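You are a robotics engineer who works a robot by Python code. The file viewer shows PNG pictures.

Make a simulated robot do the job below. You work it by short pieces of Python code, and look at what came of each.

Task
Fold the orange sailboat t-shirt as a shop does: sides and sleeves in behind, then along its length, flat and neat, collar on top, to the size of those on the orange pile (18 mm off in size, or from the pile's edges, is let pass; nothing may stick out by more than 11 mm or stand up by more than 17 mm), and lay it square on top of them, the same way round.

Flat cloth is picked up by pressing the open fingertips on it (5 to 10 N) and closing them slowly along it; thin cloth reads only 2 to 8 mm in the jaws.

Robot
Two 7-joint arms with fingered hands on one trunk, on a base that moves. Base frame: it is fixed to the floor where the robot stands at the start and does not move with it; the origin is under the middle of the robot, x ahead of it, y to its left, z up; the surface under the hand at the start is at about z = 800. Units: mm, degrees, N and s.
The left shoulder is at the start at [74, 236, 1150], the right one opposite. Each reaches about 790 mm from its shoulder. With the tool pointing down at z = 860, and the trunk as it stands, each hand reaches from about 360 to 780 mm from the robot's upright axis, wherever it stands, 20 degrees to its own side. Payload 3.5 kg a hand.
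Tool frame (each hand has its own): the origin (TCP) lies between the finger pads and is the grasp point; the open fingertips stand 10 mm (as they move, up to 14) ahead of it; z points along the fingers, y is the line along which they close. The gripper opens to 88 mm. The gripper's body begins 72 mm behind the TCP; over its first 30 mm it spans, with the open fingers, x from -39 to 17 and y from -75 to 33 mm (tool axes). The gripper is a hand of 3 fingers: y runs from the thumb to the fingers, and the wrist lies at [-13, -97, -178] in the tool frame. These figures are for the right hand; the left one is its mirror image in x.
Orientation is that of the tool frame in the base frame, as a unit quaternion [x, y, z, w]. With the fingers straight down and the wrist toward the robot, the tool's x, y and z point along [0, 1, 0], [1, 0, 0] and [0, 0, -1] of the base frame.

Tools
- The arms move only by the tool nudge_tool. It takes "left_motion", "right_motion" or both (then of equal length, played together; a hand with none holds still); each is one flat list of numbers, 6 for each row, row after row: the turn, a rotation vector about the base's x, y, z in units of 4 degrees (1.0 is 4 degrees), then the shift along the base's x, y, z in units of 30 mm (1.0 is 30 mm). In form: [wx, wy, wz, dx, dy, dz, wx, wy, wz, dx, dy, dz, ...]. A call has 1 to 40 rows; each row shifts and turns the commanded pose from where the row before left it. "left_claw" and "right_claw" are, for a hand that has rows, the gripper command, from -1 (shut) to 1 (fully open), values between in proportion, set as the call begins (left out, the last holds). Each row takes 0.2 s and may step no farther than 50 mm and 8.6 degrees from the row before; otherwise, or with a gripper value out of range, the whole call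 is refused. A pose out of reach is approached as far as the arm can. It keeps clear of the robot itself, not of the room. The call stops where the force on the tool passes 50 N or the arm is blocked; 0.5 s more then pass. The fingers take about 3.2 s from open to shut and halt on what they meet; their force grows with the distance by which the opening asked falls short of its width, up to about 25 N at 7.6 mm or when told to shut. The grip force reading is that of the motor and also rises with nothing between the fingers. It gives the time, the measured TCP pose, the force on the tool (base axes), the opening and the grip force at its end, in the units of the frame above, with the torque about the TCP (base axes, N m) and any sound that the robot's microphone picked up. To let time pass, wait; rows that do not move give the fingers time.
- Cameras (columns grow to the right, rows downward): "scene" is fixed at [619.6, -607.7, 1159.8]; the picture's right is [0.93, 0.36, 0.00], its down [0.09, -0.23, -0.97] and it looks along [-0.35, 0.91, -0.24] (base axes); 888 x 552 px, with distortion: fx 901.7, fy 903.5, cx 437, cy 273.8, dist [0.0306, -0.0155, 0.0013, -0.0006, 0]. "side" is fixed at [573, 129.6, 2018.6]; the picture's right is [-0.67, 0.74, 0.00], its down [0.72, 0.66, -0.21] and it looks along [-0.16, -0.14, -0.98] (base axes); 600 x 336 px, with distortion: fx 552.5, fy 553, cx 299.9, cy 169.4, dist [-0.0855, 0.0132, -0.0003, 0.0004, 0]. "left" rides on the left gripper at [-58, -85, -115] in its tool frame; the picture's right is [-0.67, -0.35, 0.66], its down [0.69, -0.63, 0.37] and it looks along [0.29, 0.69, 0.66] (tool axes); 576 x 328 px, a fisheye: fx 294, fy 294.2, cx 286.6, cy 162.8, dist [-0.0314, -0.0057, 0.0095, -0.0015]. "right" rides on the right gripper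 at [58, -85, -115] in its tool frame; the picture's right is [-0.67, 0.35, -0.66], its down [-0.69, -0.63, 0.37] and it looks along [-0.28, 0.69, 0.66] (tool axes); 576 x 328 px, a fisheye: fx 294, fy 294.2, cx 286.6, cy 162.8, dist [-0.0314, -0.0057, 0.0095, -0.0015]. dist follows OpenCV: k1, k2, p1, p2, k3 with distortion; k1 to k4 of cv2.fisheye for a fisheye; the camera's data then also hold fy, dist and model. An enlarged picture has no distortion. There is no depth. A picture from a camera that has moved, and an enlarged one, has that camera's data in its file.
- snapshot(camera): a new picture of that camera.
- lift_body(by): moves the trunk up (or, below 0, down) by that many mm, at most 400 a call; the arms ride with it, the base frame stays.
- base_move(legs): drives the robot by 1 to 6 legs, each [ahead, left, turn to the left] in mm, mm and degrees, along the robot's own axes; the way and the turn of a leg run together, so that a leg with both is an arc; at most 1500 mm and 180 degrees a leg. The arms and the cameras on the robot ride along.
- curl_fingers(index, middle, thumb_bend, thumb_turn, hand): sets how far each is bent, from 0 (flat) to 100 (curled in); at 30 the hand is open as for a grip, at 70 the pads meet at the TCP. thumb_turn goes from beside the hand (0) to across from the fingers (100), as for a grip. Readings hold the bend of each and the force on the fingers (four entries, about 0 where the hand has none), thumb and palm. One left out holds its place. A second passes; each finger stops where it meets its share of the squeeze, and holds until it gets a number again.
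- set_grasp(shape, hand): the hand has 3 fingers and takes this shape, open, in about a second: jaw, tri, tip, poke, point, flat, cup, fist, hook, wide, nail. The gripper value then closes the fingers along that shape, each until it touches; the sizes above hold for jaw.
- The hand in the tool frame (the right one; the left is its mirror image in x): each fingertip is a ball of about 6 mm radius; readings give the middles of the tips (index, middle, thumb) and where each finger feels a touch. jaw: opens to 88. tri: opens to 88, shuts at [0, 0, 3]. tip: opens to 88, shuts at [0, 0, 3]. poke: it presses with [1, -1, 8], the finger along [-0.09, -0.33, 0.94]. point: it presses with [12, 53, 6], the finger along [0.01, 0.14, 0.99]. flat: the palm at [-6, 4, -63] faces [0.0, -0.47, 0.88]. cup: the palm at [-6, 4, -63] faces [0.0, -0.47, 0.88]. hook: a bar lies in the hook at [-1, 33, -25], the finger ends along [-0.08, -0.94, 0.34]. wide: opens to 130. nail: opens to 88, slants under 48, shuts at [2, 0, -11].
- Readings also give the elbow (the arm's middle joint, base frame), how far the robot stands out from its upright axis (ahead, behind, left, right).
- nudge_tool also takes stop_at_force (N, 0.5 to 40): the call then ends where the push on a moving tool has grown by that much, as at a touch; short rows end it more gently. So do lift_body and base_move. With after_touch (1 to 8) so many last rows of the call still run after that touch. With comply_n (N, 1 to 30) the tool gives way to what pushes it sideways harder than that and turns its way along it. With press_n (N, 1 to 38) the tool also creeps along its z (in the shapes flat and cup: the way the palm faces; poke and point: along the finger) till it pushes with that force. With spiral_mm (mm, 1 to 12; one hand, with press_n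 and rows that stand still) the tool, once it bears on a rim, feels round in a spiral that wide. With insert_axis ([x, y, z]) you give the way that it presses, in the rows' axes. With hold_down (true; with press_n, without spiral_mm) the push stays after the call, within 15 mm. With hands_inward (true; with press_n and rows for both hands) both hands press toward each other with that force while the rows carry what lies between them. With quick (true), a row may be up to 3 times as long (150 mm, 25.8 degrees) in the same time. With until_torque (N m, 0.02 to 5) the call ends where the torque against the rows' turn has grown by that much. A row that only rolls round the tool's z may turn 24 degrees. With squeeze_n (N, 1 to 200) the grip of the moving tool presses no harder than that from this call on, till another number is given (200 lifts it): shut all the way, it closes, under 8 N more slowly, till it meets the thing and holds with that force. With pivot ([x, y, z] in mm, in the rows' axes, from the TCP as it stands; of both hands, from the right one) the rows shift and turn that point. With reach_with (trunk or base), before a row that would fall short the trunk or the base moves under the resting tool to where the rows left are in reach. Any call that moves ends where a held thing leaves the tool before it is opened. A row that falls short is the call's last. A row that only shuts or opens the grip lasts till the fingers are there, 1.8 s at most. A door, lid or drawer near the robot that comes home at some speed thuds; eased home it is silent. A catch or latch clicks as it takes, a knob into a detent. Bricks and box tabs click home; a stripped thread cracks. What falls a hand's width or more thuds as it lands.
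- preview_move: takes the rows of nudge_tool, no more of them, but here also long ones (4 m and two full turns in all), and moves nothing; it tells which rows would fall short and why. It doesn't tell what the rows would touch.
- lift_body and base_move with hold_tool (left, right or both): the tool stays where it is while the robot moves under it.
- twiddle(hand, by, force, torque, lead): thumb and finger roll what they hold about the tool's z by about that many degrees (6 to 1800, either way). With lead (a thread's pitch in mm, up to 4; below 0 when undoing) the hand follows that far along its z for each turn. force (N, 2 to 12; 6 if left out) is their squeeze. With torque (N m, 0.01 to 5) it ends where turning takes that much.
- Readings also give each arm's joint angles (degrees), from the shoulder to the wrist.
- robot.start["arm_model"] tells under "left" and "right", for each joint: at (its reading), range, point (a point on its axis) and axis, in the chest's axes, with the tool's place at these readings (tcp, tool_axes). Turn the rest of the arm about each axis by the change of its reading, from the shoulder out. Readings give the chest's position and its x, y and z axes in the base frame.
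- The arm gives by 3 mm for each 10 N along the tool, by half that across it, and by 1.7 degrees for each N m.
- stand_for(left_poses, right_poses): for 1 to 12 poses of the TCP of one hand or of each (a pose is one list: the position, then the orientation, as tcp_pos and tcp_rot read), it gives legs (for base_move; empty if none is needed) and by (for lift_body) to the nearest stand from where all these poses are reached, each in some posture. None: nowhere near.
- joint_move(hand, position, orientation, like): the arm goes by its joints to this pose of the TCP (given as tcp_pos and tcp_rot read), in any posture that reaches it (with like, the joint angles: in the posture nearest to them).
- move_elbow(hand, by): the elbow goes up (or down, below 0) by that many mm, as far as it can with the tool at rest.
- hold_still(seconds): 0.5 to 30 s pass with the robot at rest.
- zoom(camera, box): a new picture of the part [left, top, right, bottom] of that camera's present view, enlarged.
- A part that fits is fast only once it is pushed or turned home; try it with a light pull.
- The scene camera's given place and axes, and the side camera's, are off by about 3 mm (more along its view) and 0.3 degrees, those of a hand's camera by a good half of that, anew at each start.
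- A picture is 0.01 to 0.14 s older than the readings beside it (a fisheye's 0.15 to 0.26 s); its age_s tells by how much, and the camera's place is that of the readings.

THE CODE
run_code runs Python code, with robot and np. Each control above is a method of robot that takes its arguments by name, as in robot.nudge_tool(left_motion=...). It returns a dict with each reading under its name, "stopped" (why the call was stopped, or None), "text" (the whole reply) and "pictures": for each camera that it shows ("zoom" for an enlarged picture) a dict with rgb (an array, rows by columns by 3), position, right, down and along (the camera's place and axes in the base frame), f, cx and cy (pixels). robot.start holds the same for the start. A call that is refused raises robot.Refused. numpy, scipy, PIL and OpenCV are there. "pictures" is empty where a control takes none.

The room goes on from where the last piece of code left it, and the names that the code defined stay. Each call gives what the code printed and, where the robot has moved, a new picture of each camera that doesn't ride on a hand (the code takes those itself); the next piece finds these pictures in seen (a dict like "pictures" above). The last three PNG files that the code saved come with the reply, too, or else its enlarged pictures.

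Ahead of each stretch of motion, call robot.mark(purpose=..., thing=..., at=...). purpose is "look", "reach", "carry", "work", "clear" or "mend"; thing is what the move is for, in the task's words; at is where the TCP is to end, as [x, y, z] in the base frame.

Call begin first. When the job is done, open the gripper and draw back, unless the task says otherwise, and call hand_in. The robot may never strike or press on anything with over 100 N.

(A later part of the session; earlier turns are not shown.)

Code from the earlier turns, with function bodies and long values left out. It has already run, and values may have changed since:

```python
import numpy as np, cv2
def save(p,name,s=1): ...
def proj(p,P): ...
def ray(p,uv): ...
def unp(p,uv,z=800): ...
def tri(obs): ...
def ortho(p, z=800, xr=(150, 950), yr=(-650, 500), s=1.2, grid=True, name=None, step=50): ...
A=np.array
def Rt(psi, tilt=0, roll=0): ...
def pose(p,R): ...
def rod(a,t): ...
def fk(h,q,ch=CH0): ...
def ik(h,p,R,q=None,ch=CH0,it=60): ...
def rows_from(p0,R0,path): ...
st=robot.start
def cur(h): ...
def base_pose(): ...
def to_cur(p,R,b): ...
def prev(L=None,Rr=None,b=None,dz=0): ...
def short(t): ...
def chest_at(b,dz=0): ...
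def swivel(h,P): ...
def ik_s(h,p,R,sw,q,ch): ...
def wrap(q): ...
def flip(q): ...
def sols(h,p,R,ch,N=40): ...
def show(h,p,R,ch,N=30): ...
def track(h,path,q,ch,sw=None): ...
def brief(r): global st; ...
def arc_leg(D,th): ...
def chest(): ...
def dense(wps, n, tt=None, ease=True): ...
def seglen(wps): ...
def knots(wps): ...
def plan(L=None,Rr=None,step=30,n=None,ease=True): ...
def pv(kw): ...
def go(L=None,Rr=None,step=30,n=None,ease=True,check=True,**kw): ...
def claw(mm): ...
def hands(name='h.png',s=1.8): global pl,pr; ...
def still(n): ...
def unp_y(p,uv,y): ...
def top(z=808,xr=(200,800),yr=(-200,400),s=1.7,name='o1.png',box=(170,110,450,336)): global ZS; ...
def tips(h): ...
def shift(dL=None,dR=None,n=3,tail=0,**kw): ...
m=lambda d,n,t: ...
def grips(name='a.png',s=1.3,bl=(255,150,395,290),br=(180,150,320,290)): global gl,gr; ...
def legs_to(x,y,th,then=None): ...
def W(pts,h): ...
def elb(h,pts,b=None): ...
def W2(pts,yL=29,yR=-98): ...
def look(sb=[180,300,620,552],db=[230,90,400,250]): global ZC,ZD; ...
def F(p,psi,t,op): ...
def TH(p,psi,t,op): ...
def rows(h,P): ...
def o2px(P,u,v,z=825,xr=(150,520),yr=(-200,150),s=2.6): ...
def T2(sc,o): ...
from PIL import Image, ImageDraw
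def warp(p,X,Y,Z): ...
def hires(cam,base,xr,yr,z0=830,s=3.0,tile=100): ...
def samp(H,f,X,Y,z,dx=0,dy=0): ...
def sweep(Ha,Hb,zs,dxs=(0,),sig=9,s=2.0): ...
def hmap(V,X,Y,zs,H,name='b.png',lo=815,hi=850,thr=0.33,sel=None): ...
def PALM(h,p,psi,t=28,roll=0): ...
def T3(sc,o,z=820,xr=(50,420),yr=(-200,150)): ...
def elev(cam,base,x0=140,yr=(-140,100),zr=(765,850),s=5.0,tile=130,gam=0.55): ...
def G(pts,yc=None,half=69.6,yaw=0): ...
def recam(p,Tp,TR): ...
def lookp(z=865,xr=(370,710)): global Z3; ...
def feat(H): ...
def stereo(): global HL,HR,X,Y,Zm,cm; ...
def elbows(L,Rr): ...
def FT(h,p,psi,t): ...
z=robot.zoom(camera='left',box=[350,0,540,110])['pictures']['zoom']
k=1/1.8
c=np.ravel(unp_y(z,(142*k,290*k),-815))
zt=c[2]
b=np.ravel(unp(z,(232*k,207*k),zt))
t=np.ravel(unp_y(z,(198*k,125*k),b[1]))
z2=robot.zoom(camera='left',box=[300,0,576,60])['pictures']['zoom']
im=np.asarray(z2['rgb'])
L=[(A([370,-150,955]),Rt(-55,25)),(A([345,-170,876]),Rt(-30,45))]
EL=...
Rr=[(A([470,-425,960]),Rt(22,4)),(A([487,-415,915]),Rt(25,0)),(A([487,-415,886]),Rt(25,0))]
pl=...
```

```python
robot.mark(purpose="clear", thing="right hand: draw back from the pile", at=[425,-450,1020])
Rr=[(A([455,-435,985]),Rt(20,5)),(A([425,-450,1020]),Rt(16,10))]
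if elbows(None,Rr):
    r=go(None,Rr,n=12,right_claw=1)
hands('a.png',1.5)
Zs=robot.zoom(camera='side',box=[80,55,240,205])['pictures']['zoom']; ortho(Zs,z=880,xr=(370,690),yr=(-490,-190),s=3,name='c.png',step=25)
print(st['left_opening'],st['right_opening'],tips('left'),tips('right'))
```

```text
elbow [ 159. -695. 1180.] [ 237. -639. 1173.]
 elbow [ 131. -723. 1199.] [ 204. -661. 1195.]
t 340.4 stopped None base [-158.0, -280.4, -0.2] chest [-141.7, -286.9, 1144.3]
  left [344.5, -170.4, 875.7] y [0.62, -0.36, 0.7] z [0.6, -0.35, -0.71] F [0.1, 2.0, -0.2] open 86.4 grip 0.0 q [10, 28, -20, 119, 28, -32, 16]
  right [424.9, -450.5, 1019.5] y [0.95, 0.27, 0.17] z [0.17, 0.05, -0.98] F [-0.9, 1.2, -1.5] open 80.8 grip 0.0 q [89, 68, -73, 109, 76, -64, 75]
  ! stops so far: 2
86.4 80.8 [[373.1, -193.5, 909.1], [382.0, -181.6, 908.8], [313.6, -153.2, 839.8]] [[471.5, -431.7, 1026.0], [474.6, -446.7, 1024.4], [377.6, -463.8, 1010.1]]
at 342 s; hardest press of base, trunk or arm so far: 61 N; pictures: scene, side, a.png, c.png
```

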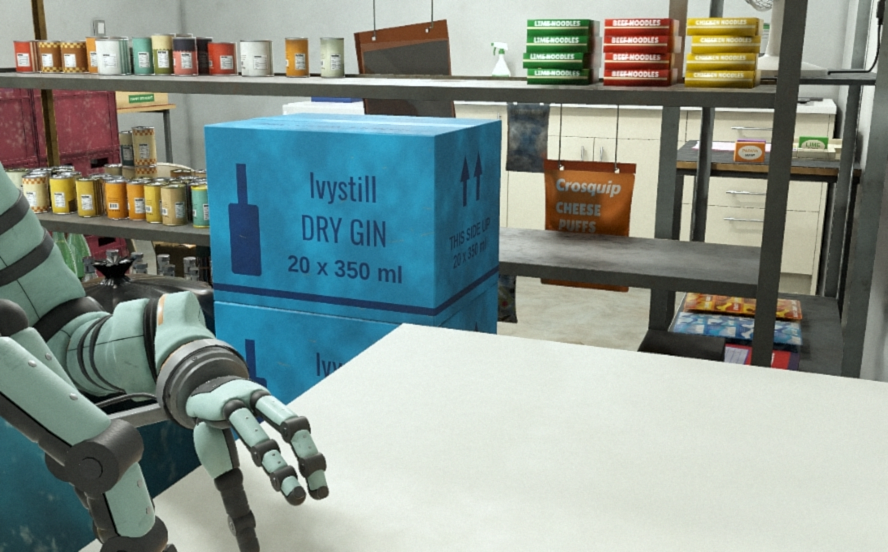

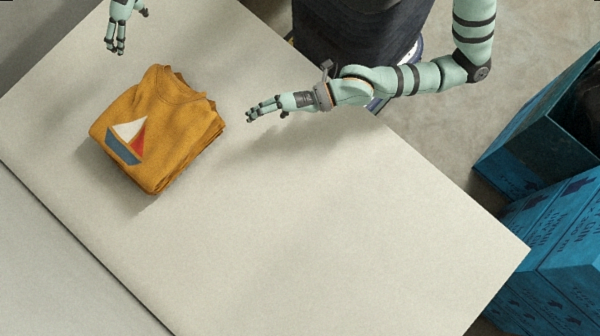

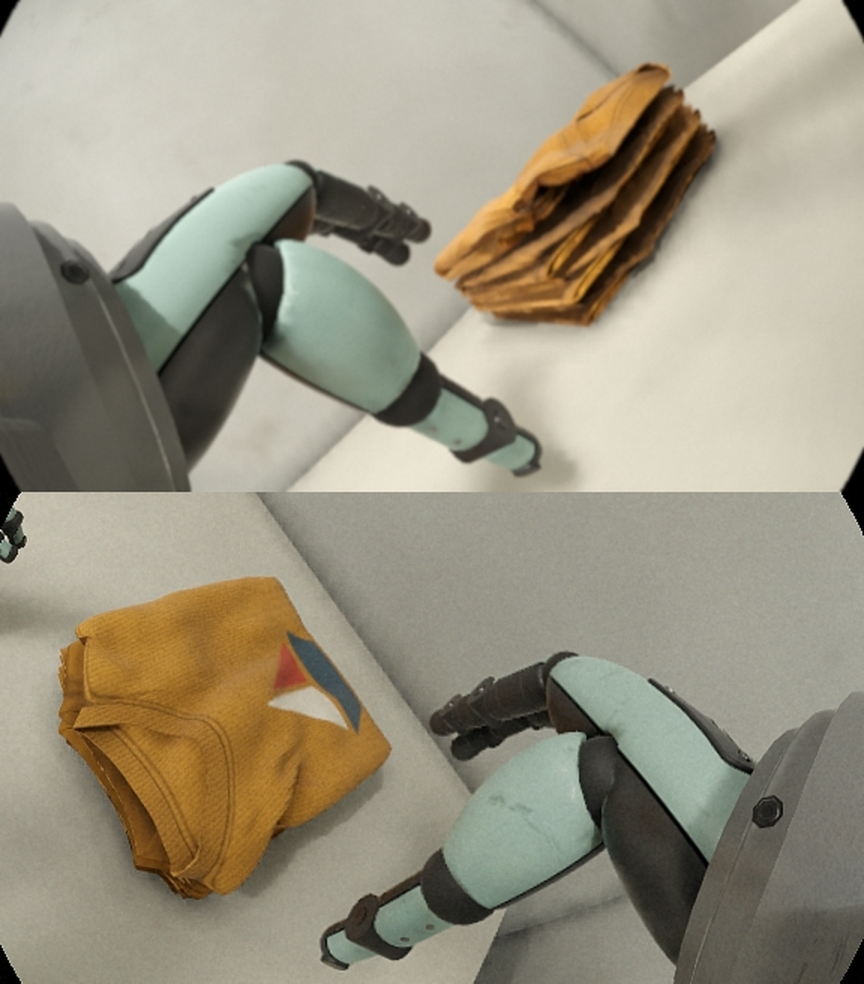

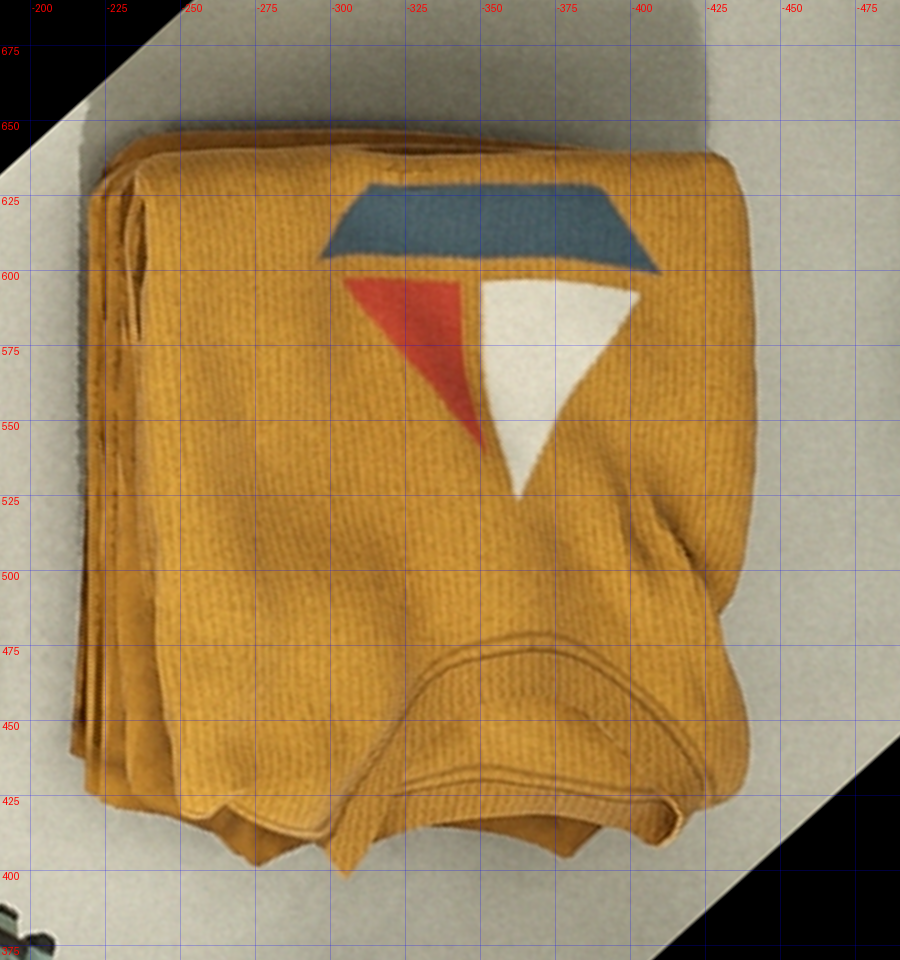

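Request:
hand_in()

```text
Handed in.
```

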